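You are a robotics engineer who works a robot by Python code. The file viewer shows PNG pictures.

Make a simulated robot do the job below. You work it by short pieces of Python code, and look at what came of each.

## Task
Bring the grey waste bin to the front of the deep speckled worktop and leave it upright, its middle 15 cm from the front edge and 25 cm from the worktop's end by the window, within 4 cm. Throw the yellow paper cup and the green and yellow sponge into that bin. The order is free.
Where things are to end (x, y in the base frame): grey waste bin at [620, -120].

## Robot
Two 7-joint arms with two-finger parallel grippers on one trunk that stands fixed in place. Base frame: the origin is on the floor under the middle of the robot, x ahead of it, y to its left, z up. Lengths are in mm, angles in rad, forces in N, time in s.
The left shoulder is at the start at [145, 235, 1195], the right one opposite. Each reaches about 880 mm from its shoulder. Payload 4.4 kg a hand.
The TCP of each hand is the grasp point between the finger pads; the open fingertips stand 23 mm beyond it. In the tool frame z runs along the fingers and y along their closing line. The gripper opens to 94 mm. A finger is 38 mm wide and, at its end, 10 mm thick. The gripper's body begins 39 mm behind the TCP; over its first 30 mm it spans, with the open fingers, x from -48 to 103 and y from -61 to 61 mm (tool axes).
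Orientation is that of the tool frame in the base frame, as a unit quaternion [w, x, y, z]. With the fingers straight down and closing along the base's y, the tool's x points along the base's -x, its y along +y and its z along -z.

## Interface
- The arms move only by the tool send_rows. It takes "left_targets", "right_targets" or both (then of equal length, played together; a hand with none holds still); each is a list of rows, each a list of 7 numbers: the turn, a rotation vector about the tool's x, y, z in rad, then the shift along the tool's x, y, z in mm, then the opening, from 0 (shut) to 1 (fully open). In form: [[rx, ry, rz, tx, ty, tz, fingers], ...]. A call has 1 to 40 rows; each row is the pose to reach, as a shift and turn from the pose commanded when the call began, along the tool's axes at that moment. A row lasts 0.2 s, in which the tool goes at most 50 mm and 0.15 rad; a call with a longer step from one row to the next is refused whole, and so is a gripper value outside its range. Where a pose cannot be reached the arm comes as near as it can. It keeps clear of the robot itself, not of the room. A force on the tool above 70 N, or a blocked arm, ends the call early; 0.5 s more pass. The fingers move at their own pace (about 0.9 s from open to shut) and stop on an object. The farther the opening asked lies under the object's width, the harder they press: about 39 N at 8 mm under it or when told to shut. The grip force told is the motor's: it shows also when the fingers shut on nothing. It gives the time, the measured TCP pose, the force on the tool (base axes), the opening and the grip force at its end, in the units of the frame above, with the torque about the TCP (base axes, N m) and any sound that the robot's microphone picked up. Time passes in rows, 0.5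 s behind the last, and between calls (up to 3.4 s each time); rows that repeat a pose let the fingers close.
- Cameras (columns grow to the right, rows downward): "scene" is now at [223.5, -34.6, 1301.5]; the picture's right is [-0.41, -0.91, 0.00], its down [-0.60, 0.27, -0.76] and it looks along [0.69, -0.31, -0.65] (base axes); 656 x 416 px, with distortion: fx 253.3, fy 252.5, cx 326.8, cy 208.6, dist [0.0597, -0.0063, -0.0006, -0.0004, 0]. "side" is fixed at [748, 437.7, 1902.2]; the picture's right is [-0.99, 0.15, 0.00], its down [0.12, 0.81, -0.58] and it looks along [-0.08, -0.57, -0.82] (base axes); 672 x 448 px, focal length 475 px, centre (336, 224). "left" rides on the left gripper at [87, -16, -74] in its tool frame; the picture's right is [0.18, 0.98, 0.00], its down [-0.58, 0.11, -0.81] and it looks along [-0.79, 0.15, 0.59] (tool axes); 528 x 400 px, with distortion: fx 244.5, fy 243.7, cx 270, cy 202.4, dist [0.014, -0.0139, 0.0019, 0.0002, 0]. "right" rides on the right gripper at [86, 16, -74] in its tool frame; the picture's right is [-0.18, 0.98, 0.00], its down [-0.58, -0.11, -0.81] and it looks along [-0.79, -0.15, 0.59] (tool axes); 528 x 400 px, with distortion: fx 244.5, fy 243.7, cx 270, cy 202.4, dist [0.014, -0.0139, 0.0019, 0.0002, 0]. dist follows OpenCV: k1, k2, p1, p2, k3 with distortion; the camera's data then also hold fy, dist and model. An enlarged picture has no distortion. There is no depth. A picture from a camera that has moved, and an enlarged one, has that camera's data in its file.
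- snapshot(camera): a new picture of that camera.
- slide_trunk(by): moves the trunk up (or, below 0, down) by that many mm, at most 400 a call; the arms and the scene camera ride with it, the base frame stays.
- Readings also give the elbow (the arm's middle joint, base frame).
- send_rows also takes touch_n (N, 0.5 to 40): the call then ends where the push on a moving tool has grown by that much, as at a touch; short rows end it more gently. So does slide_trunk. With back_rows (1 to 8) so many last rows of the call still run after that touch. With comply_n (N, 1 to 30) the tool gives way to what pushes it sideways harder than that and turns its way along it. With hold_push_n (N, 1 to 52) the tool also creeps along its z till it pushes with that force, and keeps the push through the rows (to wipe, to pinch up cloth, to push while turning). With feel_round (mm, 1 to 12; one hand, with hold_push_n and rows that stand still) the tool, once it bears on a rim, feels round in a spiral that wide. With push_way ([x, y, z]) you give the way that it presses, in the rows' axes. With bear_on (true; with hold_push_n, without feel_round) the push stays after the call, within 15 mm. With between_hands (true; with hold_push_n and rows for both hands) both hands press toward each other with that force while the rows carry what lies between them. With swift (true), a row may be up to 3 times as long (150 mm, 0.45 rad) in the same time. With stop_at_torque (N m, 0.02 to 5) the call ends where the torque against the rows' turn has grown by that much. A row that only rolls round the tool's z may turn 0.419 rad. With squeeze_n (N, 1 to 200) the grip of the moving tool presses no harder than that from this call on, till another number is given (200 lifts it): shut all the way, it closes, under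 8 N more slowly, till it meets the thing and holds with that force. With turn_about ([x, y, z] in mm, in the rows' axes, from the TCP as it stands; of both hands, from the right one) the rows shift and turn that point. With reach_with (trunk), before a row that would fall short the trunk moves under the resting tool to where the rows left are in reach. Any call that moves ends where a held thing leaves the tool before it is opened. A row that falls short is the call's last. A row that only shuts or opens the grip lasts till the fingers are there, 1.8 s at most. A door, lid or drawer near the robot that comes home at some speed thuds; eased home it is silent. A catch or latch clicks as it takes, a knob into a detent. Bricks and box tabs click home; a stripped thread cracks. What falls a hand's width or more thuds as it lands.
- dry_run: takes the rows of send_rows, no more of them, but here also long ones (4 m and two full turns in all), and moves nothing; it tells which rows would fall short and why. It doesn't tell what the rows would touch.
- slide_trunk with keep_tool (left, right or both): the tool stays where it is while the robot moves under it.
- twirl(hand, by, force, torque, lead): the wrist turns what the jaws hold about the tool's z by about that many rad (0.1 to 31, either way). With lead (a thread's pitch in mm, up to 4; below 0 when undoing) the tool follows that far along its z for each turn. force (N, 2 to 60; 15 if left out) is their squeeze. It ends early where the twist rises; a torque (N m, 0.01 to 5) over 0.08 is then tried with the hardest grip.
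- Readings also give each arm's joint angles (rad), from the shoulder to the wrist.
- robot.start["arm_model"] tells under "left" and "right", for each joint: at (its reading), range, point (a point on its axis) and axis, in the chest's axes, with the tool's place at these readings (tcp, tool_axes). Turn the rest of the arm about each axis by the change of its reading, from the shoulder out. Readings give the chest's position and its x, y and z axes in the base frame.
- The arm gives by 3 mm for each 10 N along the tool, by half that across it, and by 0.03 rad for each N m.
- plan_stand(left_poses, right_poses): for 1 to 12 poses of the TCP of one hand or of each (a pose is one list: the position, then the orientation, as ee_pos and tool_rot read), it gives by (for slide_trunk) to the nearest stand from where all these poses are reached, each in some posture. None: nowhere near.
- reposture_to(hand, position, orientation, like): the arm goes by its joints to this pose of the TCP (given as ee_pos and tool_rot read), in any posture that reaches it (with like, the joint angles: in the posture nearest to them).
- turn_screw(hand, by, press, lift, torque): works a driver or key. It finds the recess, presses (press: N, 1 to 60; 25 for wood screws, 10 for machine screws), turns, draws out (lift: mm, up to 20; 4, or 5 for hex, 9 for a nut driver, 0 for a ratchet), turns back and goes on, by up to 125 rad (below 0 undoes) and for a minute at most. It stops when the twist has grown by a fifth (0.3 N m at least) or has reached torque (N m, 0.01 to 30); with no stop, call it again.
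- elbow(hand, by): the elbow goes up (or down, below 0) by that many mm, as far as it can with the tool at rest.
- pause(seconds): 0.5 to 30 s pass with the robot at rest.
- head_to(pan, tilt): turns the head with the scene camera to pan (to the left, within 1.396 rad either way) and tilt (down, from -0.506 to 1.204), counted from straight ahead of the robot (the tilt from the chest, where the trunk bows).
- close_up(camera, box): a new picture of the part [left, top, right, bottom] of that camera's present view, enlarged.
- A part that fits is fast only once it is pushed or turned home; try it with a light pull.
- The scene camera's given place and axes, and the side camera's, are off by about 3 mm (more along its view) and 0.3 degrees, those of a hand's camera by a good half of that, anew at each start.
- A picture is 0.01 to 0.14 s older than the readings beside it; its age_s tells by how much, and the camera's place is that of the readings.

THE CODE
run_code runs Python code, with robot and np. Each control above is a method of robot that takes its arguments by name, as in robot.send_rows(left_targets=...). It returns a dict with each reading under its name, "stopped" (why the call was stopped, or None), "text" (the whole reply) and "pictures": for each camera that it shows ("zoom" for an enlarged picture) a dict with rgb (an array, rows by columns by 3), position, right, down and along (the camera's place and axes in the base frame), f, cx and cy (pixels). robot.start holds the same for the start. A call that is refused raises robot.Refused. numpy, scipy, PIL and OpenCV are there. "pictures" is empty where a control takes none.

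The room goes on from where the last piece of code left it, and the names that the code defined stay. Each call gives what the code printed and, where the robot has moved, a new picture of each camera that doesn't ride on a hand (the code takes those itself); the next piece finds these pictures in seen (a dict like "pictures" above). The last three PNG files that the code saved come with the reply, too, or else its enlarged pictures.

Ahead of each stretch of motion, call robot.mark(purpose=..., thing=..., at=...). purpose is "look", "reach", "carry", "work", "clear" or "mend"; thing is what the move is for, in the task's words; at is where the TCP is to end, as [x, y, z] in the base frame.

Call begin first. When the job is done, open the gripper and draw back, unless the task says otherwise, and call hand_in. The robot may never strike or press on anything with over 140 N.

Request:
begin()

```text
The code runs in /workdir/runs/start0.
time: 0.0
left_ee_pos: [375.4, 99.1, 1356.5]
left_tool_rot: [0.0, 0.0, 1.0, -0.001]
left_force: [0.5, -0.6, -0.3]
left_moment: [-0.04, -0.02, 0.01]
left_grip_width: 93.8
left_grip_force: 0.0
left_joint angles: [2.173, 1.042, -0.766, 2.077, -0.754, 1.948, -1.328]
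left_elbow: [426.7, 409.3, 1370.7]
right_ee_pos: [404.9, -292.4, 1376.7]
right_tool_rot: [0.0, 0.0, 1.0, 0.0]
right_force: [-0.4, 0.7, 0.1]
right_moment: [-0.03, 0.03, 0.01]
right_grip_width: 94.0
right_grip_force: 0.1
right_joint angles: [2.519, 1.674, -1.347, 2.04, -0.756, 2.011, -2.047]
right_elbow: [243.9, -551.9, 1369.4]
trunk travel left (down, up): [-182.0, 207.0]
chest position: [98.8, -0.0, 1174.1]
chest axes: [[0.9632, 0.0, -0.2688], [0.0, 1.0, 0.0], [0.2688, 0.0, 0.9632]]
head pan, tilt: [-0.422, 0.712]
at 0 s; pictures: scene, side
```

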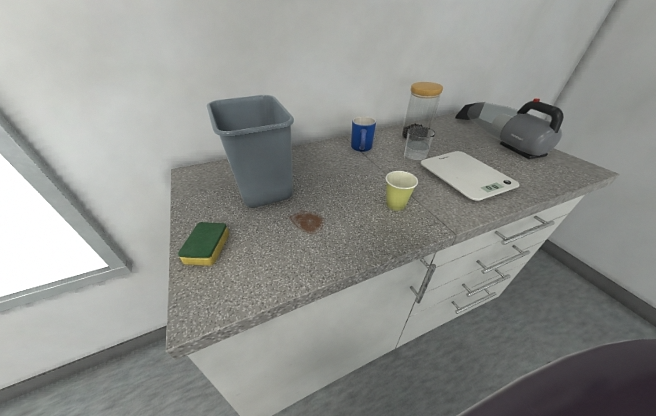

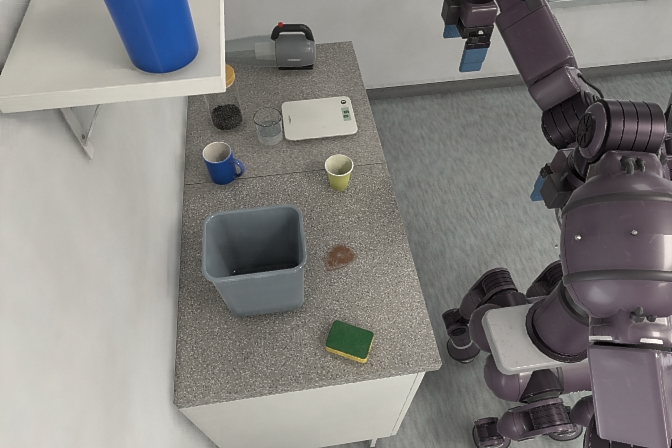

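```python
import numpy as np, cv2
from PIL import Image
S=robot.start
print(S.keys())
for k,p in S['pictures'].items():
    print(k,{a:(b if a!='rgb' else b.shape) for a,b in p.items()})
print(S['arm_model'])
Z={}
def cu(cam,box,name):
    r=robot.close_up(camera=cam,box=box)
    p=r['pictures']['zoom']
    Z[name]=p
    Image.fromarray(p['rgb']).save(name+'.png')
    print(name,{a:(b if a!='rgb' else b.shape) for a,b in p.items()})
    return p
cu('side',[180,190,330,330],'s_bin')
cu('scene',[180,80,320,220],'c_bin')
cu('side',[150,0,470,448],'s_all')
```

```text
dict_keys(['stopped', 'text', 'time', 'left_ee_pos', 'left_tool_rot', 'left_force', 'left_moment', 'left_grip_width', 'left_grip_force', 'left_joint angles', 'left_elbow', 'right_ee_pos', 'right_tool_rot', 'right_force', 'right_moment', 'right_grip_width', 'right_grip_force', 'right_joint angles', 'right_elbow', 'trunk travel left (down, up)', 'chest position', 'chest axes', 'head pan, tilt', 'pictures', 'arm_model'])
scene {'position': array([ 223.5,  -34.6, 1301.5]), 'right': array([-0.4097, -0.9122,  0.    ]), 'down': array([-0.5964,  0.2679, -0.7567]), 'along': array([ 0.6903, -0.31  , -0.6538]), 'f': 253.3, 'cx': 326.8, 'cy': 208.6, 'fy': 252.5, 'dist': array([ 0.0597, -0.0063, -0.0006, -0.0004,  0.    ]), 'model': 'radial', 'age_s': 0.025, 'rgb': (416, 656, 3)}
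right {'position': array([ 318.5, -275.7, 1450.9]), 'right': array([ 0.1847,  0.9828, -0.0013]), 'down': array([ 0.5825, -0.1085,  0.8056]), 'along': array([ 0.7916, -0.1496, -0.5926]), 'f': 244.5, 'cx': 270.0, 'cy': 202.4, 'fy': 243.7, 'dist': array([ 0.014 , -0.0139,  0.0019,  0.0002,  0.    ]), 'model': 'radial', 'age_s': 0.025, 'rgb': (400, 528, 3)}
left {'position': array([ 288.3,   81.4, 1431.9]), 'right': array([-1.858e-01,  9.826e-01, -7.000e-04]), 'down': array([0.5811, 0.1105, 0.8062]), 'along': array([ 0.7923,  0.1494, -0.5916]), 'f': 244.5, 'cx': 270.0, 'cy': 202.4, 'fy': 243.7, 'dist': array([ 0.014 , -0.0139,  0.0019,  0.0002,  0.    ]), 'model': 'radial', 'age_s': 0.022, 'rgb': (400, 528, 3)}
side {'position': array([ 748. ,  437.7, 1902.2]), 'right': array([-0.9894,  0.1454,  0.    ]), 'down': array([ 0.1189,  0.8092, -0.5754]), 'along': array([-0.0837, -0.5693, -0.8179]), 'f': 475.2, 'cx': 336.0, 'cy': 224.0, 'age_s': 0.082, 'rgb': (448, 672, 3)}
{'left': {'at': [2.17328, 1.04266, -0.7662, 2.07677, -0.75468, 1.94796, -1.32872], 'range': [[-1.15192, 2.96706], [-0.40143, 2.56563], [-2.56563, 2.56563], [0.03491, 2.51327], [-2.86234, 2.86234], [-2.00713, 2.00713], [-3.00197, 3.00197]], 'point': [[20.0, 170.8, 0.0], [38.0, 234.7, 32.7], [106.2, 293.4, 100.0], [264.5, 406.8, 278.1], [246.4, 310.1, 337.7], [172.7, 98.1, 407.3], [187.5, 98.0, 354.3]], 'axis': [[0.0, -0.9553, -0.2955], [-0.5668, -0.2435, 0.7871], [-0.6069, -0.5227, -0.5987], [0.7944, -0.4199, -0.4388], [0.3135, 0.9023, -0.2959], [0.9351, -0.2391, 0.2615], [-0.2691, 0.0012, 0.9631]], 'slides': [False, False, False, False, False, False, False], 'tcp': [216.3, 97.9, 251.2], 'tool_axes': [[-0.9631, -0.0007, -0.2691], [-0.0004, 1.0, -0.0013], [0.2691, -0.0012, -0.9631]]}, 'right': {'at': [2.51781, 1.67377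, -1.34809, 2.03977, -0.75625, 2.00992, -2.04814], 'range': [[-1.15192, 2.96706], [-0.40143, 2.56563], [-2.56563, 2.56563], [0.03491, 2.51327], [-2.86234, 2.86234], [-2.00713, 2.00713], [-3.00197, 3.00197]], 'point': [[20.0, -170.8, 0.0], [32.8, -233.1, 37.8], [45.6, -333.0, 87.4], [87.6, -552.0, 228.8], [127.9, -481.9, 310.5], [195.3, -293.1, 433.1], [210.1, -293.0, 380.1]], 'axis': [[0.0, -0.9553, 0.2955], [0.8117, -0.1726, -0.558], [0.1143, -0.8899, 0.4415], [-0.9182, 0.0751, 0.389], [0.2867, 0.8035, 0.5217], [-0.8555, 0.4599, -0.238], [0.2684, 0.0006, -0.9633]], 'slides': [False, False, False, False, False, False, False], 'tcp': [238.8, -293.0, 277.1], 'tool_axes': [[-0.9633, 0.0005, -0.2684], [0.0003, 1.0, 0.0007], [0.2684, 0.0006, -0.9633]]}}
s_bin {'position': array([ 748. ,  437.7, 1902.2]), 'right': array([-0.9894,  0.1454,  0.    ]), 'down': array([ 0.1189,  0.8092, -0.5754]), 'along': array([-0.0837, -0.5693, -0.8179]), 'f': 1520.7, 'cx': 595.2, 'cy': 108.8, 'age_s': 0.082, 'rgb': (448, 672, 3)}
c_bin {'position': array([ 223.5,  -34.6, 1301.5]), 'right': array([-0.4097, -0.9122,  0.    ]), 'down': array([-0.5964,  0.2679, -0.7567]), 'along': array([ 0.6903, -0.31  , -0.6538]), 'f': 765.0, 'cx': 555.4, 'cy': 383.5, 'age_s': 0.025, 'rgb': (418, 656, 3)}
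s_all {'position': array([ 748. ,  437.7, 1902.2]), 'right': array([-0.9894,  0.1454,  0.    ]), 'down': array([ 0.1189,  0.8092, -0.5754]), 'along': array([-0.0837, -0.5693, -0.8179]), 'f': 475.2, 'cx': 336.0, 'cy': 224.0, 'age_s': 0.082, 'rgb': (448, 672, 3)}
at 0 s; pictures: s_bin.png, c_bin.png, s_all.png
```

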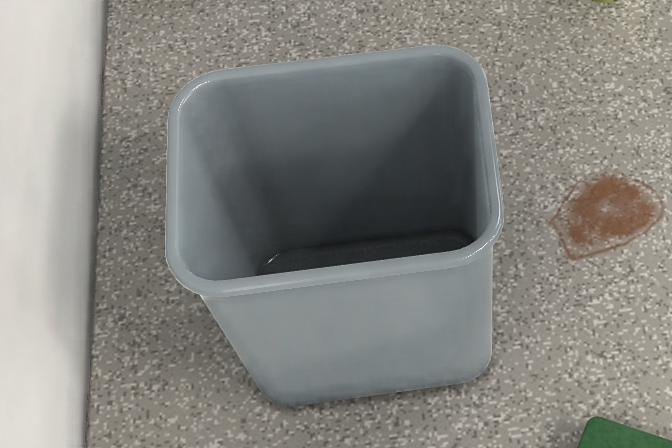

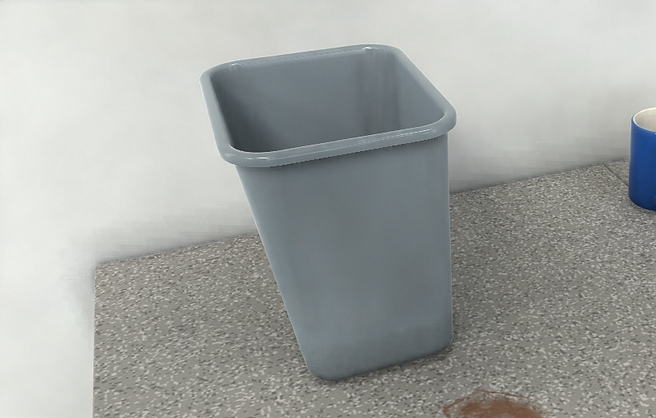

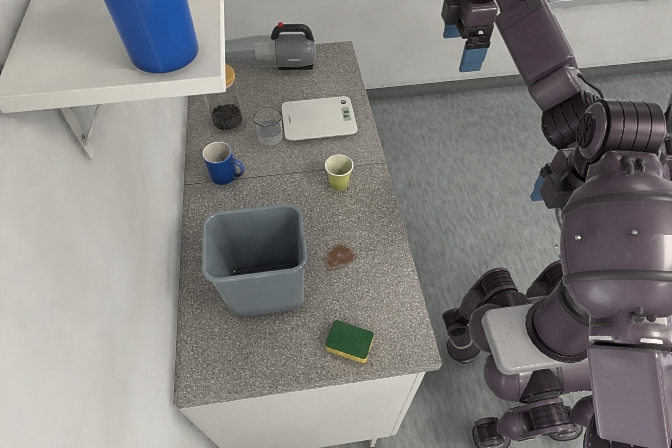

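```python
a=cu('side',[300,140,380,200],'s_cup')
b=cu('scene',[365,160,440,220],'c_cup')
c=cu('side',[305,310,395,375],'s_sp')
d=cu('scene',[160,210,250,275],'c_sp')
def tile(ims,name):
    h=max(i.shape[0] for i in ims); 
    ims=[np.pad(i,((0,h-i.shape[0]),(0,0),(0,0))) for i in ims]
    Image.fromarray(np.hstack(ims)).save(name)
tile([a['rgb'],b['rgb']],'t1.png');tile([c['rgb'],d['rgb']],'t2.png')
tile([S['pictures']['left']['rgb'],S['pictures']['right']['rgb']],'t3.png')
```

```text
s_cup {'position': array([ 748. ,  437.7, 1902.2]), 'right': array([-0.9894,  0.1454,  0.    ]), 'down': array([ 0.1189,  0.8092, -0.5754]), 'along': array([-0.0837, -0.5693, -0.8179]), 'f': 3548.3, 'cx': 306.1, 'cy': 627.2, 'age_s': 0.082, 'rgb': (448, 672, 3)}
c_cup {'position': array([ 223.5,  -34.6, 1301.5]), 'right': array([-0.4097, -0.9122,  0.    ]), 'down': array([-0.5964,  0.2679, -0.7567]), 'along': array([ 0.6903, -0.31  , -0.6538]), 'f': 1766.4, 'cx': -195.3, 'cy': 338.4, 'age_s': 0.025, 'rgb': (418, 656, 3)}
s_sp {'position': array([ 748. ,  437.7, 1902.2]), 'right': array([-0.9894,  0.1454,  0.    ]), 'down': array([ 0.1189,  0.8092, -0.5754]), 'along': array([-0.0837, -0.5693, -0.8179]), 'f': 3275.3, 'cx': 239.5, 'cy': -592.7, 'age_s': 0.082, 'rgb': (448, 672, 3)}
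c_sp {'position': array([ 223.5,  -34.6, 1301.5]), 'right': array([-0.4097, -0.9122,  0.    ]), 'down': array([-0.5964,  0.2679, -0.7567]), 'along': array([ 0.6903, -0.31  , -0.6538]), 'f': 1638.2, 'cx': 1100.3, 'cy': -9.2, 'age_s': 0.025, 'rgb': (418, 656, 3)}
at 0 s; pictures: t1.png, t2.png, t3.png
```

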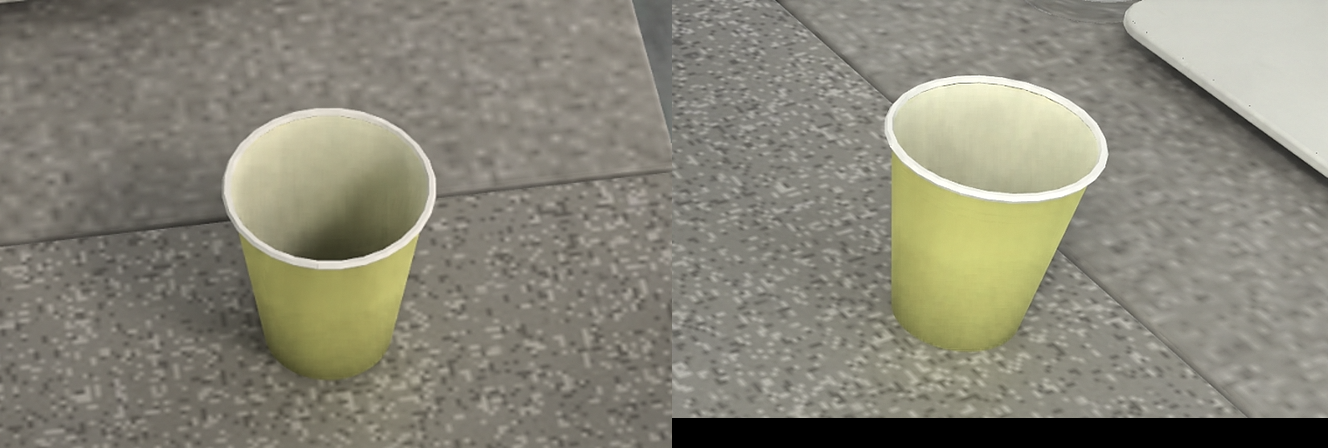

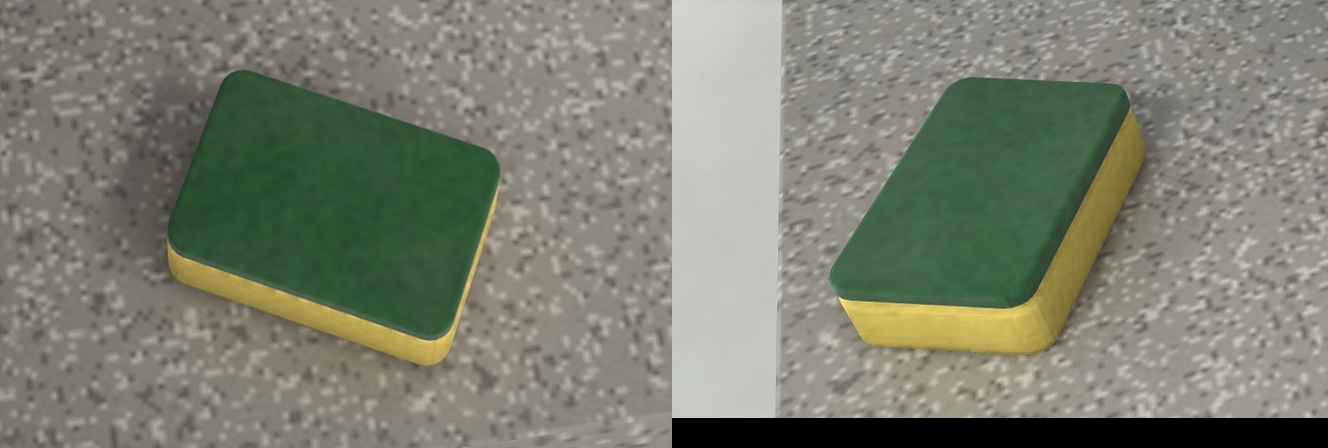

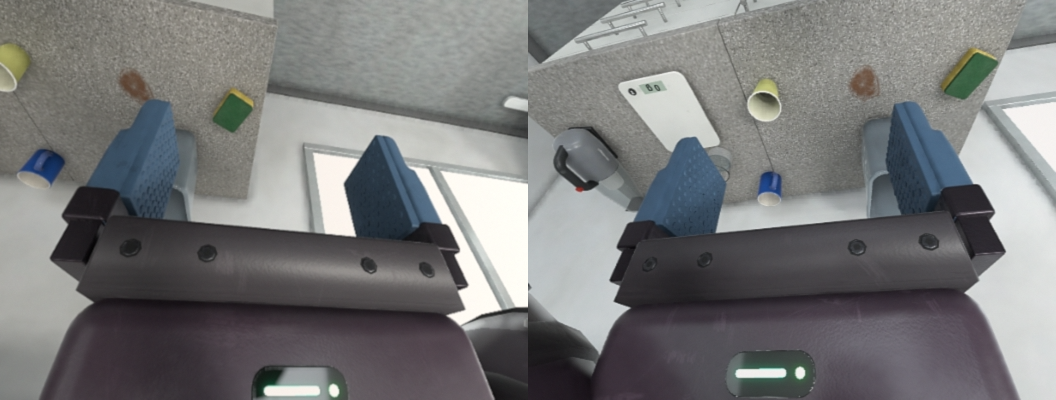

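```python
def ray(p,u,v):
    if 'dist' in p and p.get('dist') is not None:
        K=np.array([[p['f'],0,p['cx']],[0,p.get('fy',p['f']),p['cy']],[0,0,1.]])
        x,y=cv2.undistortPoints(np.array([[[u,v]]],float),K,np.array(p['dist'],float))[0,0]
    else:
        x=(u-p['cx'])/p['f'];y=(v-p['cy'])/p['f']
    d=x*np.array(p['right'])+y*np.array(p['down'])+np.array(p['along'])
    return np.array(p['position'],float),d/np.linalg.norm(d)
def tri(*obs):
    A=np.zeros((3,3));b=np.zeros(3);R=[ray(*o) for o in obs]
    for o,d in R:
        M=np.eye(3)-np.outer(d,d);A+=M;b+=M@o
    X=np.linalg.solve(A,b)
    return X.round(1),[round(float(np.linalg.norm(np.cross(X-o,d))),1) for o,d in R]
def onz(p,u,v,z):
    o,d=ray(p,u,v);return (o+d*(z-o[2])/d[2]).round(1)
def proj(p,X):
    X=np.atleast_2d(np.array(X,float))-p['position']
    c=np.stack([X@p['right'],X@p['down'],X@p['along']],1)
    if p.get('dist') is not None:
        K=np.array([[p['f'],0,p['cx']],[0,p.get('fy',p['f']),p['cy']],[0,0,1.]])
        return cv2.projectPoints(c,np.zeros(3),np.zeros(3),K,np.array(p['dist'],float))[0][:,0]
    return np.stack([p['cx']+p['f']*c[:,0]/c[:,2],p['cy']+p['f']*c[:,1]/c[:,2]],1)
sc=S['pictures']['scene'];sd=S['pictures']['side']
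print('cup rim',tri((Z['s_cup'],329.5,188),(Z['c_cup'],996.5-672,138)))
print('front corner',tri((sd,441,365),(sc,166,349)))
print('back corner',tri((sd,174,404),(sc,171,168)))
print('stain',tri((sd,341,257),(sc,308,222)))
# sponge corners (virtual)
for s_,c_ in [((229,63),(1137-672,85)),((506,156),(1027-672,300)),((445,341),(824-672,291)),((162,246),(953-672,76))]:
    print('sponge',tri((Z['s_sp'],*s_),(Z['c_sp'],*c_)))
for s_,c_ in [((180,86),(392,48)),((476,55),(455,122)),((493,247),(232,160)),((180,282),(207,70))]:
    print('bin',tri((Z['s_bin'],*s_),(Z['c_bin'],*c_)))
a=cu('side',[400,335,470,395],'s_fc');b=cu('scene',[140,320,220,380],'c_fc')
tile([a['rgb'],b['rgb']],'t1.png')
a=cu('right',[200,60,280,130],'r_cup')
```

```text
cup rim (array([ 615. , -409.7,  953.5]), [1.4, 1.4])
front corner (array([472.1, 126.1, 873.7]), [3.2, 3.2])
back corner (array([1046. ,  124.7,  872.9]), [2.7, 2.7])
stain (array([ 645.4, -174.1,  876.5]), [0.2, 0.2])
sponge (array([6.877e+02, 1.000e-01, 9.035e+02]), [1.1, 1.1])
sponge (array([604.4,  44.4, 903.3]), [1.5, 1.5])
sponge (array([634.7, 101. , 902.3]), [1.3, 1.3])
sponge (array([717.7,  58.3, 904.2]), [1.4, 1.4])
bin (array([ 935.5, -193.6, 1080.6]), [0.5, 0.5])
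bin (array([ 737.4, -186.6, 1086.7]), [1.0, 1.0])
bin (array([ 741.9,  -36.3, 1085.6]), [0.4, 0.4])
bin (array([ 932.6,  -38.6, 1085. ]), [1.5, 1.5])
s_fc {'position': array([ 748. ,  437.7, 1902.2]), 'right': array([-0.9894,  0.1454,  0.    ]), 'down': array([ 0.1189,  0.8092, -0.5754]), 'along': array([-0.0837, -0.5693, -0.8179]), 'f': 3548.3, 'cx': -403.2, 'cy': -828.8, 'age_s': 0.082, 'rgb': (448, 672, 3)}
c_fc {'position': array([ 223.5,  -34.6, 1301.5]), 'right': array([-0.4097, -0.9122,  0.    ]), 'down': array([-0.5964,  0.2679, -0.7567]), 'along': array([ 0.6903, -0.31  , -0.6538]), 'f': 1801.6, 'cx': 1335.2, 'cy': -766.7, 'age_s': 0.025, 'rgb': (418, 656, 3)}
r_cup {'position': array([ 318.5, -275.7, 1450.9]), 'right': array([ 0.1847,  0.9828, -0.0013]), 'down': array([ 0.5825, -0.1085,  0.8056]), 'along': array([ 0.7916, -0.1496, -0.5926]), 'f': 1389.5, 'cx': 434.1, 'cy': 811.9, 'age_s': 0.025, 'rgb': (399, 528, 3)}
at 0 s; pictures: c_fc.png, t1.png, r_cup.png
```

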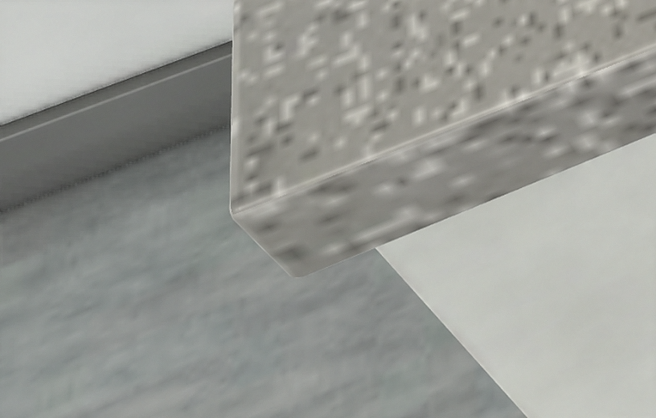

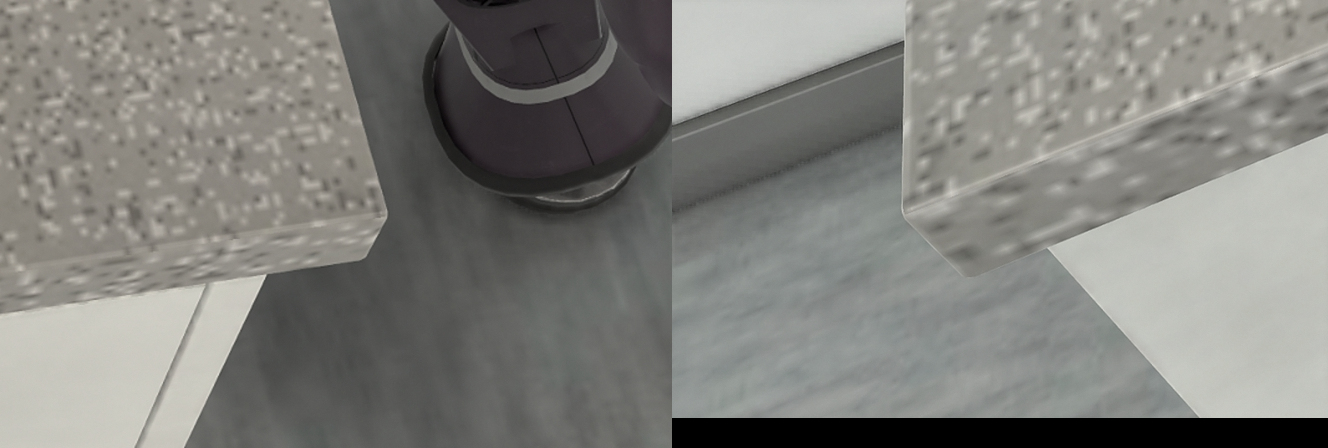

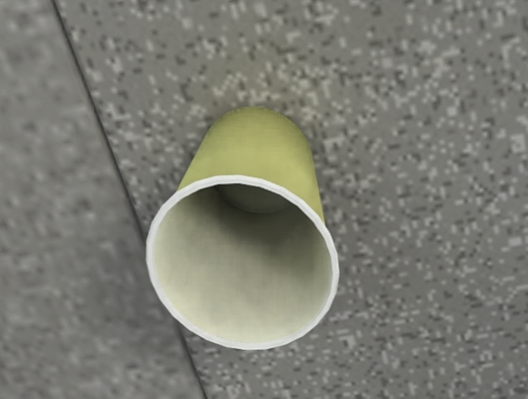

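```python
print('corner',tri((Z['s_fc'],386,212),(Z['c_fc'],231,211)))
print('cup',tri((Z['s_cup'],329.5,188),(Z['c_cup'],996.5-672,138),(Z['r_cup'],243,262)))
def onx(p,u,v,x):
    o,d=ray(p,u,v);return (o+d*(x-o[0])/d[0]).round(1)
print('shelf',onx(sd,0,98,1050),onx(sd,90,157,1050))
a=cu('scene',[200,88,300,148],'c_rim');b=cu('scene',[225,165,315,215],'c_base')
tile([a['rgb'],b['rgb']],'t1.png')
a=cu('side',[195,198,315,288],'s_rim');b=cu('side',[420,0,560,100],'s_grip')
tile([a['rgb'],b['rgb']],'t2.png')
a=cu('side',[215,265,315,325],'s_base');b=cu('right',[320,105,410,225],'r_bin')
tile([a['rgb'],b['rgb']],'t3.png')
```

```text
corner (array([469.4, 124.6, 875.8]), [1.8, 1.8])
cup (array([ 613.7, -409. ,  953.2]), [2.5, 1.2, 2.4])
shelf [1050.   -20.5 1558.3] [1050.  -118.8 1361.8]
c_rim {'position': array([ 223.5,  -34.6, 1301.5]), 'right': array([-0.4097, -0.9122,  0.    ]), 'down': array([-0.5964,  0.2679, -0.7567]), 'along': array([ 0.6903, -0.31  , -0.6538]), 'f': 1692.7, 'cx': 832.4, 'cy': 807.0, 'age_s': 0.025, 'rgb': (418, 656, 3)}
c_base {'position': array([ 223.5,  -34.6, 1301.5]), 'right': array([-0.4097, -0.9122,  0.    ]), 'down': array([-0.5964,  0.2679, -0.7567]), 'along': array([ 0.6903, -0.31  , -0.6538]), 'f': 1866.5, 'cx': 742.9, 'cy': 346.0, 'age_s': 0.025, 'rgb': (418, 656, 3)}
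s_rim {'position': array([ 748. ,  437.7, 1902.2]), 'right': array([-0.9894,  0.1454,  0.    ]), 'down': array([ 0.1189,  0.8092, -0.5754]), 'along': array([-0.0837, -0.5693, -0.8179]), 'f': 2365.5, 'cx': 739.2, 'cy': 129.4, 'age_s': 0.082, 'rgb': (448, 672, 3)}
s_grip {'position': array([ 748. ,  437.7, 1902.2]), 'right': array([-0.9894,  0.1454,  0.    ]), 'down': array([ 0.1189,  0.8092, -0.5754]), 'along': array([-0.0837, -0.5693, -0.8179]), 'f': 2129.0, 'cx': -353.9, 'cy': 1003.5, 'age_s': 0.082, 'rgb': (448, 672, 3)}
s_base {'position': array([ 748. ,  437.7, 1902.2]), 'right': array([-0.9894,  0.1454,  0.    ]), 'down': array([ 0.1189,  0.8092, -0.5754]), 'along': array([-0.0837, -0.5693, -0.8179]), 'f': 3193.4, 'cx': 813.1, 'cy': -253.1, 'age_s': 0.082, 'rgb': (448, 672, 3)}
r_bin {'position': array([ 318.5, -275.7, 1450.9]), 'right': array([ 0.1847,  0.9828, -0.0013]), 'down': array([ 0.5825, -0.1085,  0.8056]), 'along': array([ 0.7916, -0.1496, -0.5926]), 'f': 811.3, 'cx': -50.7, 'cy': 324.2, 'age_s': 0.025, 'rgb': (399, 528, 3)}
at 0 s; pictures: s_base.png, r_bin.png, t3.png
```

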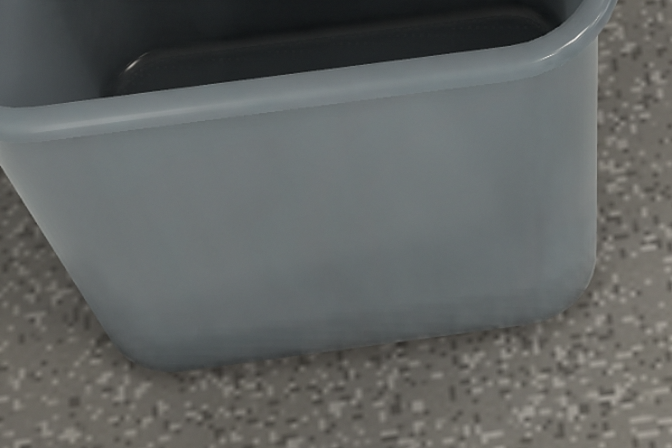

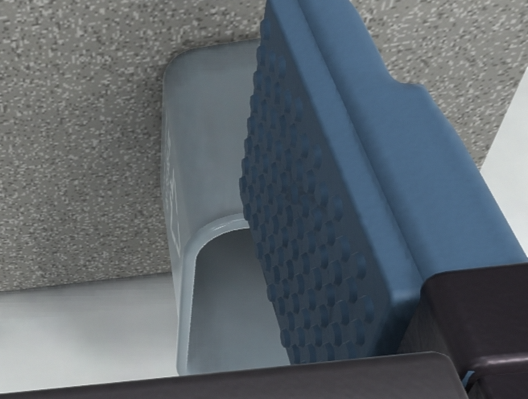

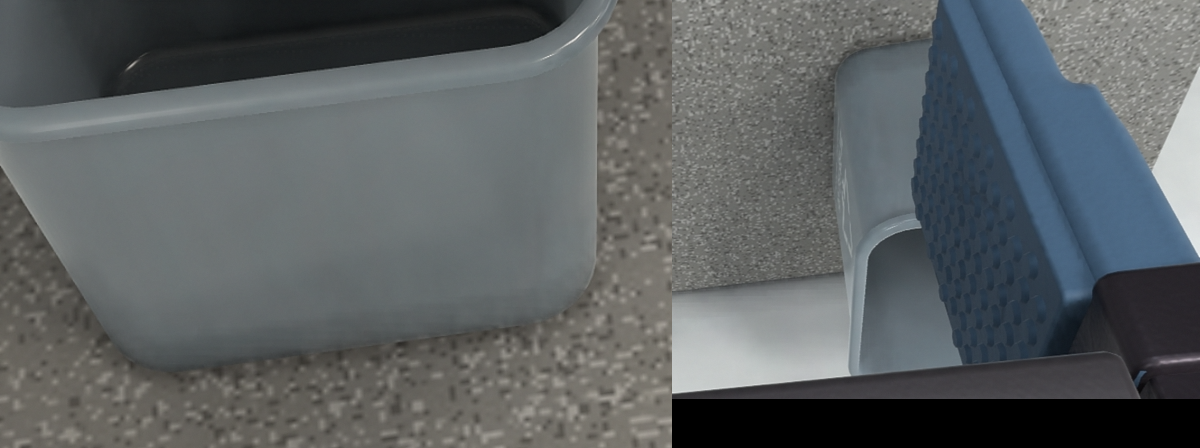

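View /workdir/runs/start0/t1.png

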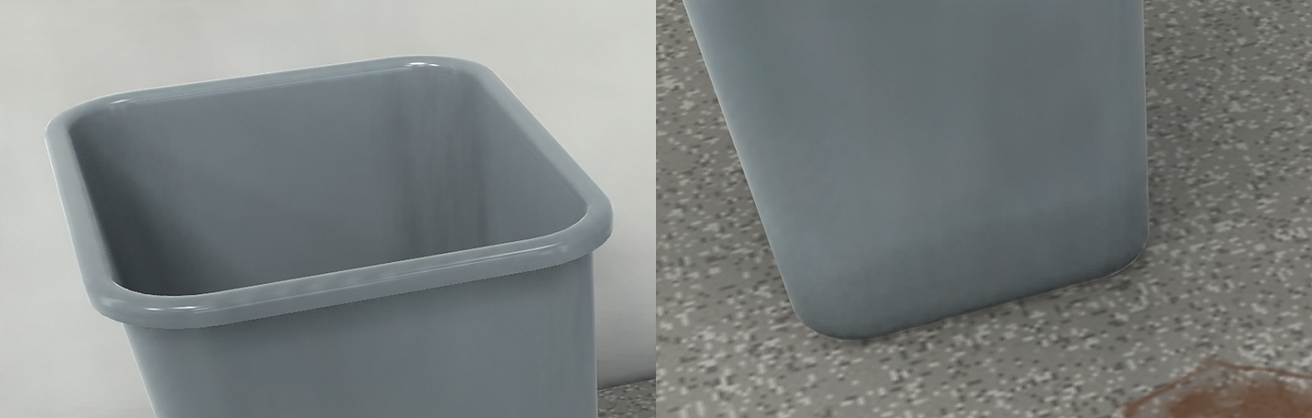

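View /workdir/runs/start0/t2.png

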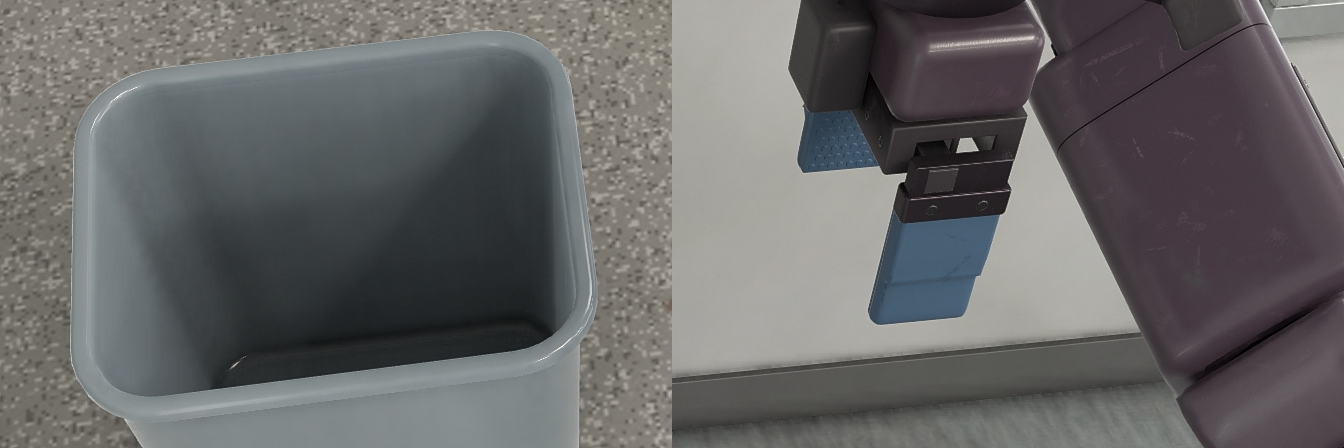

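```python
from scipy.optimize import least_squares
from scipy.spatial.transform import Rotation as Rot, Slerp
def sdf(P,cx,cy,a,b,r,th):
    c,s=np.cos(th),np.sin(th);d=P[:,:2]-[cx,cy]
    q=np.abs(np.stack([c*d[:,0]+s*d[:,1],-s*d[:,0]+c*d[:,1]],1))-[a-r,b-r]
    return np.linalg.norm(np.maximum(q,0),axis=1)+np.minimum(q.max(1),0)-r
def onzf(p,u,v,z):
    o,d=ray(p,u,v);return (o+d*(z-o[2])/d[2])
so=[(160,69),(300,52),(480,30),(545,43),(570,80),(584,190),(597,295),(72,355),(73,250),(75,140),(100,92),(90,402)]
co=[(46,135),(66,215),(88,295),(130,91),(270,73),(410,56),(490,70),(550,137),(607,202),(75,105)]
def res(x):
    P=np.array([onzf(Z['s_rim'],*u,x[6]) for u in so]+[onzf(Z['c_rim'],*u,x[6]) for u in co])
    return sdf(P,*x[:6])
f=least_squares(res,[837,-114,108,85,30,0,1083]);print(f.x.round(2),f.fun.round(1))
si=[(160,396),(330,373),(510,349),(570,290)];ci=[(170,295),(350,265),(540,236),(110,265)]
print([onz(Z['s_rim'],*u,f.x[6]+3) for u in si],[onz(Z['c_rim'],*u,f.x[6]+3) for u in ci])
print('base',[onz(Z['s_base'],*u,875) for u in [(180,370),(540,320),(594,270)]],[onz(Z['c_base'],*u,875) for u in [(210,337),(450,276),(490,250),(140,305)]])
def rr(cx,cy,a,b,r,th,z):
    pts=[]
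    for k,(sx,sy) in enumerate([(1,1),(-1,1),(-1,-1),(1,-1)]):
        for t in np.linspace(0,np.pi/2,8)+k*np.pi/2:
            pts.append([sx*(a-r)+r*np.cos(t),sy*(b-r)+r*np.sin(t)])
    pts=np.array(pts)@np.array([[np.cos(th),np.sin(th)],[-np.sin(th),np.cos(th)]])+[cx,cy]
    return np.c_[pts,np.full(len(pts),z)]
def over(p,curves):
    im=p['rgb'].copy()
    for c in curves: cv2.polylines(im,[np.round(proj(p,c)).astype(np.int32)],True,(255,0,0),1)
    return im
BIN=f.x.copy()
tile([over(Z[k],[rr(*BIN)]) for k in ['s_rim','c_rim','r_bin']],'t1.png')
# cup size
for k,l,r_ in [('s_cup',(223,188),(436,188)),('r_cup',(146,258),(340,266))]:
    print(k,np.linalg.norm(onz(Z[k],*l,953)-onz(Z[k],*r_,953)))
print('cup base',np.linalg.norm(onz(Z['s_cup'],263,335,875)-onz(Z['s_cup'],392,335,875)))
print('shelf',onz(sd,225,80,1558),onz(sd,225,0,1558))
```

```text
[ 837.14 -113.28  104.66   83.73   30.48   -0.   1085.71] [ 0.9  1.6  2.6  0.4 -0.1 -0.1 -0.1 -0.7 -0.1  0.1  0.1  0.7 -0.2  0.1
  0.4  0.9  0.7 -0.6 -1.6 -1.7 -2.1 -1.2]
[array([ 906.5,  -35.7, 1088.7]), array([ 840.5,  -36.3, 1088.7]), array([ 769.7,  -36.8, 1088.7]), array([ 743.4,  -60.4, 1088.7])] [array([ 739.8,  -51.7, 1088.7]), array([ 739.6, -104.8, 1088.7]), array([ 737.3, -164.2, 1088.7]), array([ 769.6,  -37.9, 1088.7])]
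base [array([897.8, -48.5, 875. ]), array([772.8, -49.1, 875. ]), array([752.1, -65.4, 875. ])] [array([755., -68., 875.]), array([ 753.3, -155.2,  875. ]), array([ 762.1, -173.5,  875. ]), array([782.9, -48.8, 875. ])]
s_cup 76.31159807001816
r_cup 76.01815572611585
cup base 48.507731342539614
shelf [ 807.6  -16.1 1558. ] [ 805.5 -182.3 1558. ]
at 0 s; pictures: t1.png
```

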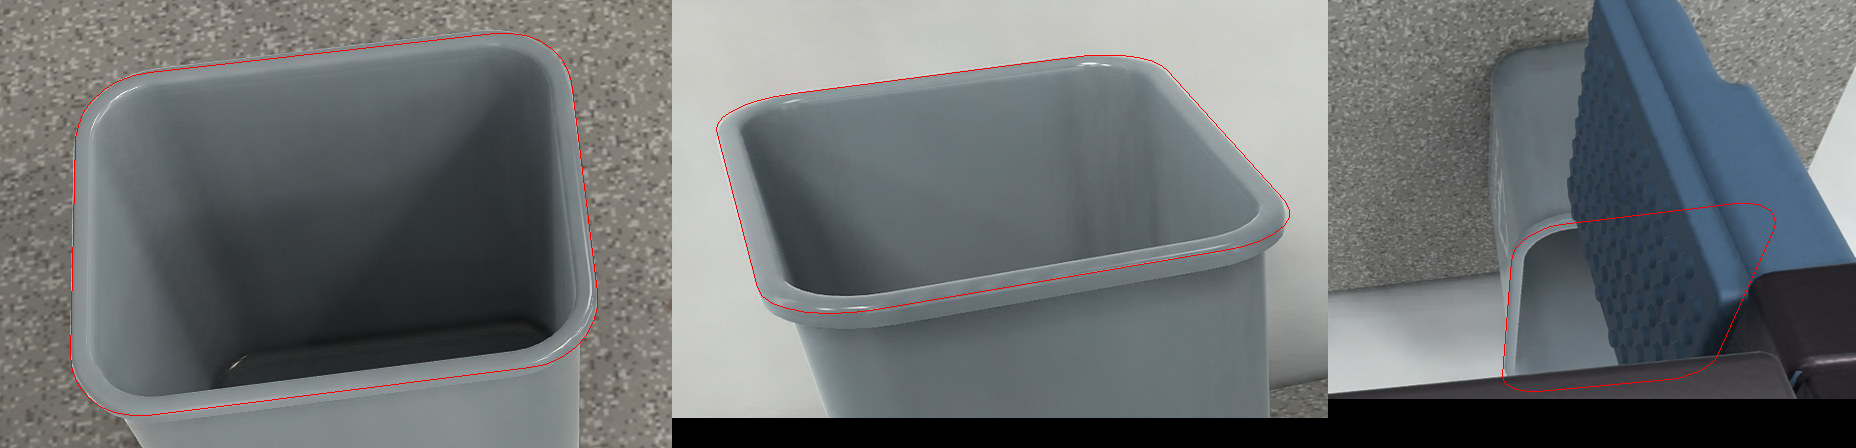

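```python
from scipy.interpolate import BSpline
def q2R(q): return Rot.from_quat([q[1],q[2],q[3],q[0]])
def R2q(R): q=R.as_quat(); return [q[3],q[0],q[1],q[2]]
DOWN=q2R([0,0,1,0])
def ori(yaw=0,rx=0,ry=0): return Rot.from_euler('z',yaw,degrees=True)*Rot.from_euler('x',rx,degrees=True)*Rot.from_euler('y',ry,degrees=True)*DOWN
CMD={h:[np.array(S[h+'_ee_pos'],float),q2R(S[h+'_tool_rot']),1.0] for h in ['left','right']}
def plan(h,pts,R1=None,g=None,step=42,rstep=0.12,rfrac=(0,0.8),gfrac=(0,0.7),nmin=3,start=None):
    p0,R0,g0=start or CMD[h]
    R1=R0 if R1 is None else R1; g=g0 if g is None else g
    C=np.array([p0]+[np.array(p,float) for p in pts]);k=min(2,len(C)-1)
    kn=np.r_[[0]*k,np.linspace(0,1,len(C)-k+1),[1]*k]
    D=BSpline(kn,C,k)(np.linspace(0,1,600));s=np.r_[0,np.cumsum(np.linalg.norm(np.diff(D,axis=0),axis=1))]
    rv=(R0.inv()*R1).as_rotvec()
    for n in range(nmin,41):
        ramp=min(3.5,n/2); i=np.arange(n)+.5
        v=np.minimum(1,np.minimum(i,n-i)/ramp);u=np.cumsum(v)/v.sum()
        P=np.stack([np.interp(u*s[-1],s,D[:,j]) for j in range(3)],1) if s[-1]>1e-6 else np.tile(p0,(n,1))
        a=np.clip((u-rfrac[0])/(rfrac[1]-rfrac[0]),0,1)
        if np.linalg.norm(np.diff(np.vstack([p0,P]),axis=0),axis=1).max()<=step and np.diff(np.r_[0,a]).max()*np.linalg.norm(rv)<=rstep: break
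    G=g0+(g-g0)*np.clip((u-gfrac[0])/(gfrac[1]-gfrac[0]),0,1)
    rows=[[*map(float,rv*a[i]),*map(float,R0.inv().apply(P[i]-p0)),float(G[i])] for i in range(n)]
    return rows,[P[-1],R1,g],P
def show(r,h):
    print('stopped',r['stopped'],'t',r['time'],{k[len(h)+1:]:r[k] for k in r if k.startswith(h+'_')})
    for l in r['text'].splitlines():
        if not l.startswith(('left_','right_','time','chest axes','head pan','trunk travel')): print('  ',l)
def go(h,pts,R1=None,g=None,kw={},**k):
    rows,end,P=plan(h,pts,R1,g,**k)
    r=robot.send_rows(**{h+'_targets':rows},**kw)
    CMD[h]=end if r['stopped'] is None else [np.array(r[h+'_ee_pos'],float),q2R(r[h+'_tool_rot']),end[2]]
    show(r,h);return r
def grip(h,g,**kw):
    r=robot.send_rows(**{h+'_targets':[[0,0,0,0,0,0,g]]},**kw);CMD[h][2]=g;show(r,h);return r
RB=ori(0,8,0);print(RB.as_matrix().round(2))
G=np.array([834,-190.6,1067]);zt=RB.apply([0,0,1])
pts=[G-zt*190,G-zt*70,G]
rows,end,P=plan('right',pts,RB,0.55);print(len(rows),P.round())
print(robot.dry_run(right_targets=rows)['text'])
print(robot.plan_stand(right_poses=[[*G,*R2q(RB)],[618,-198,1067,*R2q(RB)],[614,-409,935,*R2q(DOWN)],[620,-120,1080,*R2q(DOWN)]],left_poses=[[661,51,902,*R2q(ori(-28))],[620,-120,1080,*R2q(ori(-28))]])['text'])
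```

```text
[[-1.    0.    0.  ]
 [ 0.    0.99  0.14]
 [ 0.    0.14 -0.99]]
18 [[ 411. -291. 1375.]
 [ 428. -288. 1370.]
 [ 456. -283. 1362.]
 [ 496. -276. 1350.]
 [ 535. -269. 1338.]
 [ 575. -262. 1326.]
 [ 614. -255. 1313.]
 [ 653. -248. 1299.]
 [ 692. -241. 1285.]
 [ 730. -233. 1269.]
 [ 768. -226. 1252.]
 [ 803. -218. 1232.]
 [ 832. -210. 1203.]
 [ 834. -204. 1162.]
 [ 834. -198. 1120.]
 [ 834. -194. 1091.]
 [ 834. -191. 1073.]
 [ 834. -191. 1067.]]
every row is in reach
by: -100.0
at 0 s; pictures: scene, side
```

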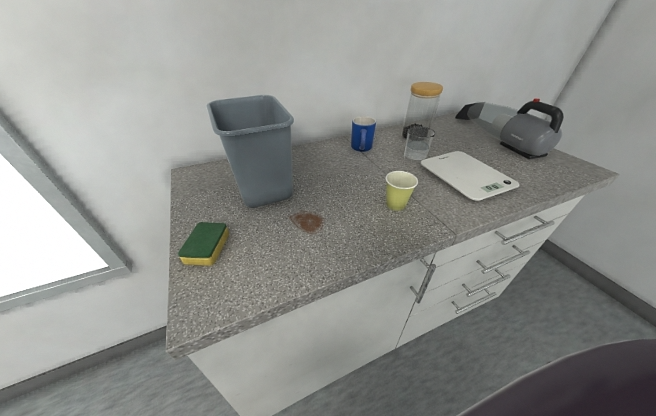

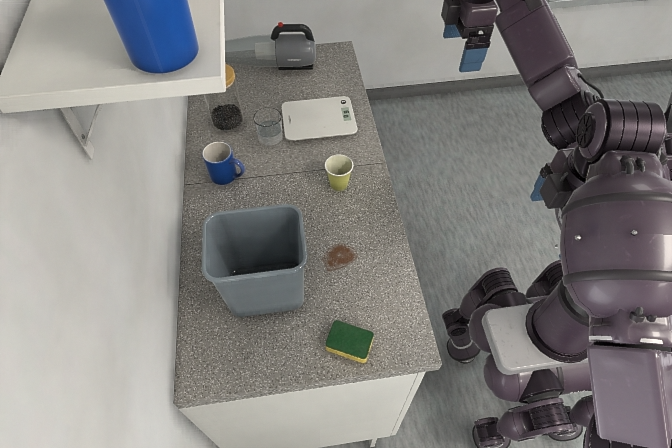

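```python
for nm,h,p,R in [('bin','right',G,RB),('binup','right',G+[0,0,40],RB),('place','right',[618,-198,1067],RB),('cup','right',[614,-409,935],DOWN),('cupdrop','right',[620,-120,1080],DOWN),('sp','left',[661,51,902],ori(-28)),('spdrop','left',[620,-120,1080],ori(-28)),('spdrop0','left',[620,-120,1080],ori(0)),('spdrop1','left',[610,-110,1080],ori(-20,-5,-5))]:
    p0,R0,_=CMD[h]
    row=[*(R0.inv()*R).as_rotvec(),*R0.inv().apply(np.array(p)-p0),1]
    print(nm,robot.plan_stand(**{h+'_poses':[[*map(float,p),*R2q(R)]]})['text'],'|',robot.dry_run(**{h+'_targets':[[*map(float,row)]]})['text'])
```

```text
bin by: -100.0 | every row is in reach
binup by: -100.0 | every row is in reach
place by: 0.0 | every row is in reach
cup by: 0.0 | every row is in reach
cupdrop by: 0.0 | every row is in reach
sp by: 0.0 | every row is in reach
spdrop by: -100.0 | every row is in reach
spdrop0 by: -100.0 | every row is in reach
spdrop1 by: 0.0 | every row is in reach
at 0 s; pictures: scene, side
```

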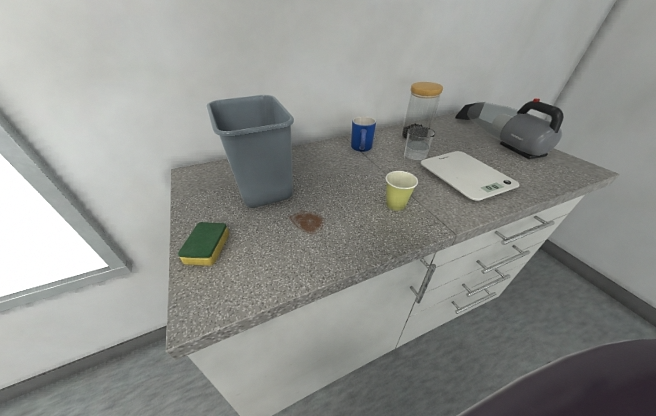

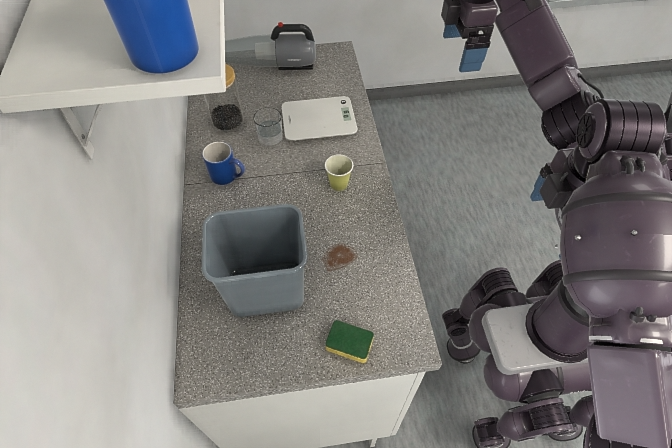

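```python
RB=ori(0,8,-3);G=np.array([834,-190.6,1067]);zt=RB.apply([0,0,1]);print(zt)
pts=[G-zt*150,G-zt*65,G]
rows,end,P=plan('right',pts,RB,0.55)
t=robot.dry_run(right_targets=rows)['text'];print(t)
if 'every row' in t:
    robot.mark(purpose='reach',thing='grey waste bin',at=G.tolist())
    r=go('right',pts,RB,0.55)
    a=robot.snapshot(camera='right')['pictures']['right']
    b=cu('scene',[180,60,340,220],'c1')
    tile([a['rgb'],b['rgb']],'t1.png')
```

```text
[ 0.05233596  0.13898237 -0.98891094]
every row is in reach
stopped None t 4.0 {'ee_pos': [834.3, -190.8, 1066.4], 'tool_rot': [0.027, 0.002, 0.997, 0.068], 'force': [-0.3, 0.3, -0.5], 'moment': [0.0, 0.02, -0.01], 'grip_width': 52.1, 'grip_force': 0.1, 'joint angles': [1.885, 0.782, -1.553, 0.873, -1.206, 1.395, -2.679], 'elbow': [501.4, -340.8, 1241.0]}
   right joints allow a turn about the tool's z of: [5.934, -0.349]
   chest position: [98.6, -0.0, 1174.4]
c1 {'position': array([ 223.2,  -34.6, 1301.8]), 'right': array([-0.4097, -0.9122,  0.    ]), 'down': array([-0.5964,  0.2678, -0.7567]), 'along': array([ 0.6903, -0.31  , -0.6538]), 'f': 672.4, 'cx': 501.5, 'cy': 387.6, 'age_s': 0.032, 'rgb': (418, 656, 3)}
at 4 s; pictures: scene, side, c1.png, t1.png
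```

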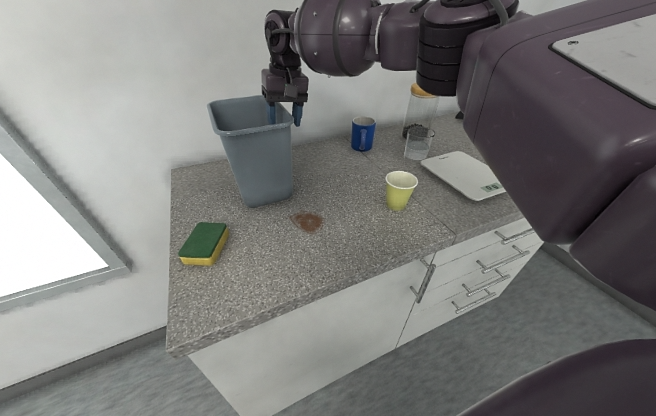

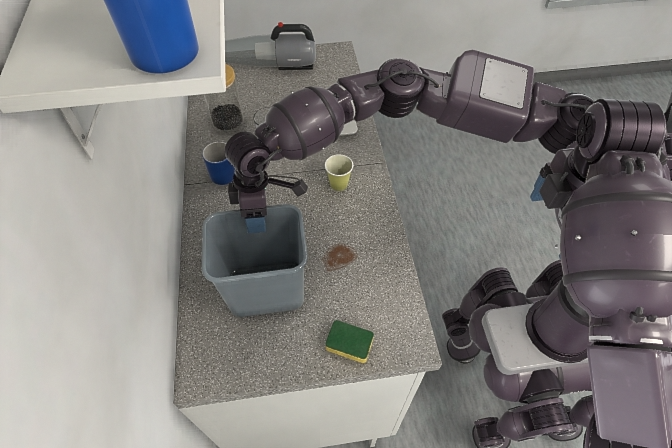

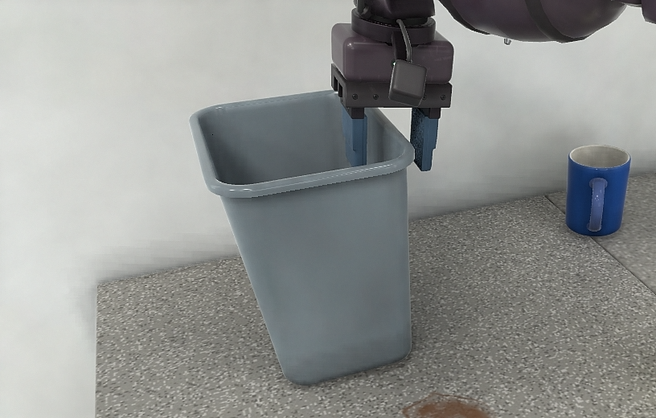

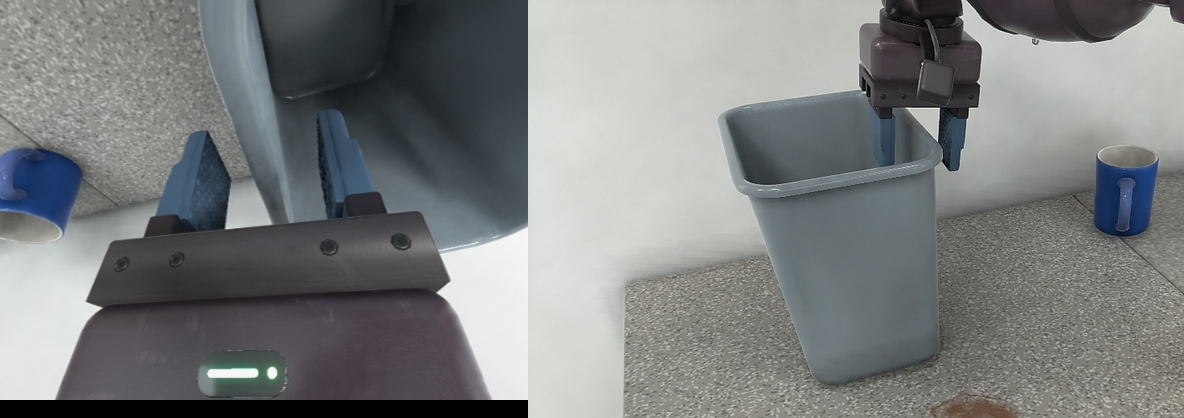

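```python
r=grip('right',0)
a=robot.snapshot(camera='right')['pictures']['right']
b=cu('scene',[180,60,340,220],'c1')
tile([a['rgb'],over(b,[rr(*BIN)])],'t1.png')
```

```text
stopped None t 5.0 {'ee_pos': [834.2, -190.7, 1066.4], 'tool_rot': [0.027, 0.002, 0.997, 0.067], 'force': [-0.2, 0.5, 0.9], 'mean force': [0.25, 0.12, 0.24], 'moment': [-0.09, -0.04, 0.0], 'grip_width': 9.6, 'grip_force': 38.7, 'joint angles': [1.887, 0.78, -1.553, 0.873, -1.206, 1.395, -2.677], 'elbow': [501.4, -340.8, 1241.0]}
   right joints allow a turn about the tool's z of: [5.934, -0.349]
   chest position: [98.6, -0.0, 1174.4]
c1 {'position': array([ 223.1,  -34.6, 1301.8]), 'right': array([-0.4097, -0.9122,  0.    ]), 'down': array([-0.5964,  0.2679, -0.7567]), 'along': array([ 0.6903, -0.31  , -0.6538]), 'f': 672.4, 'cx': 501.5, 'cy': 387.6, 'age_s': 0.017, 'rgb': (418, 656, 3)}
at 5 s; pictures: scene, side, c1.png, t1.png
```

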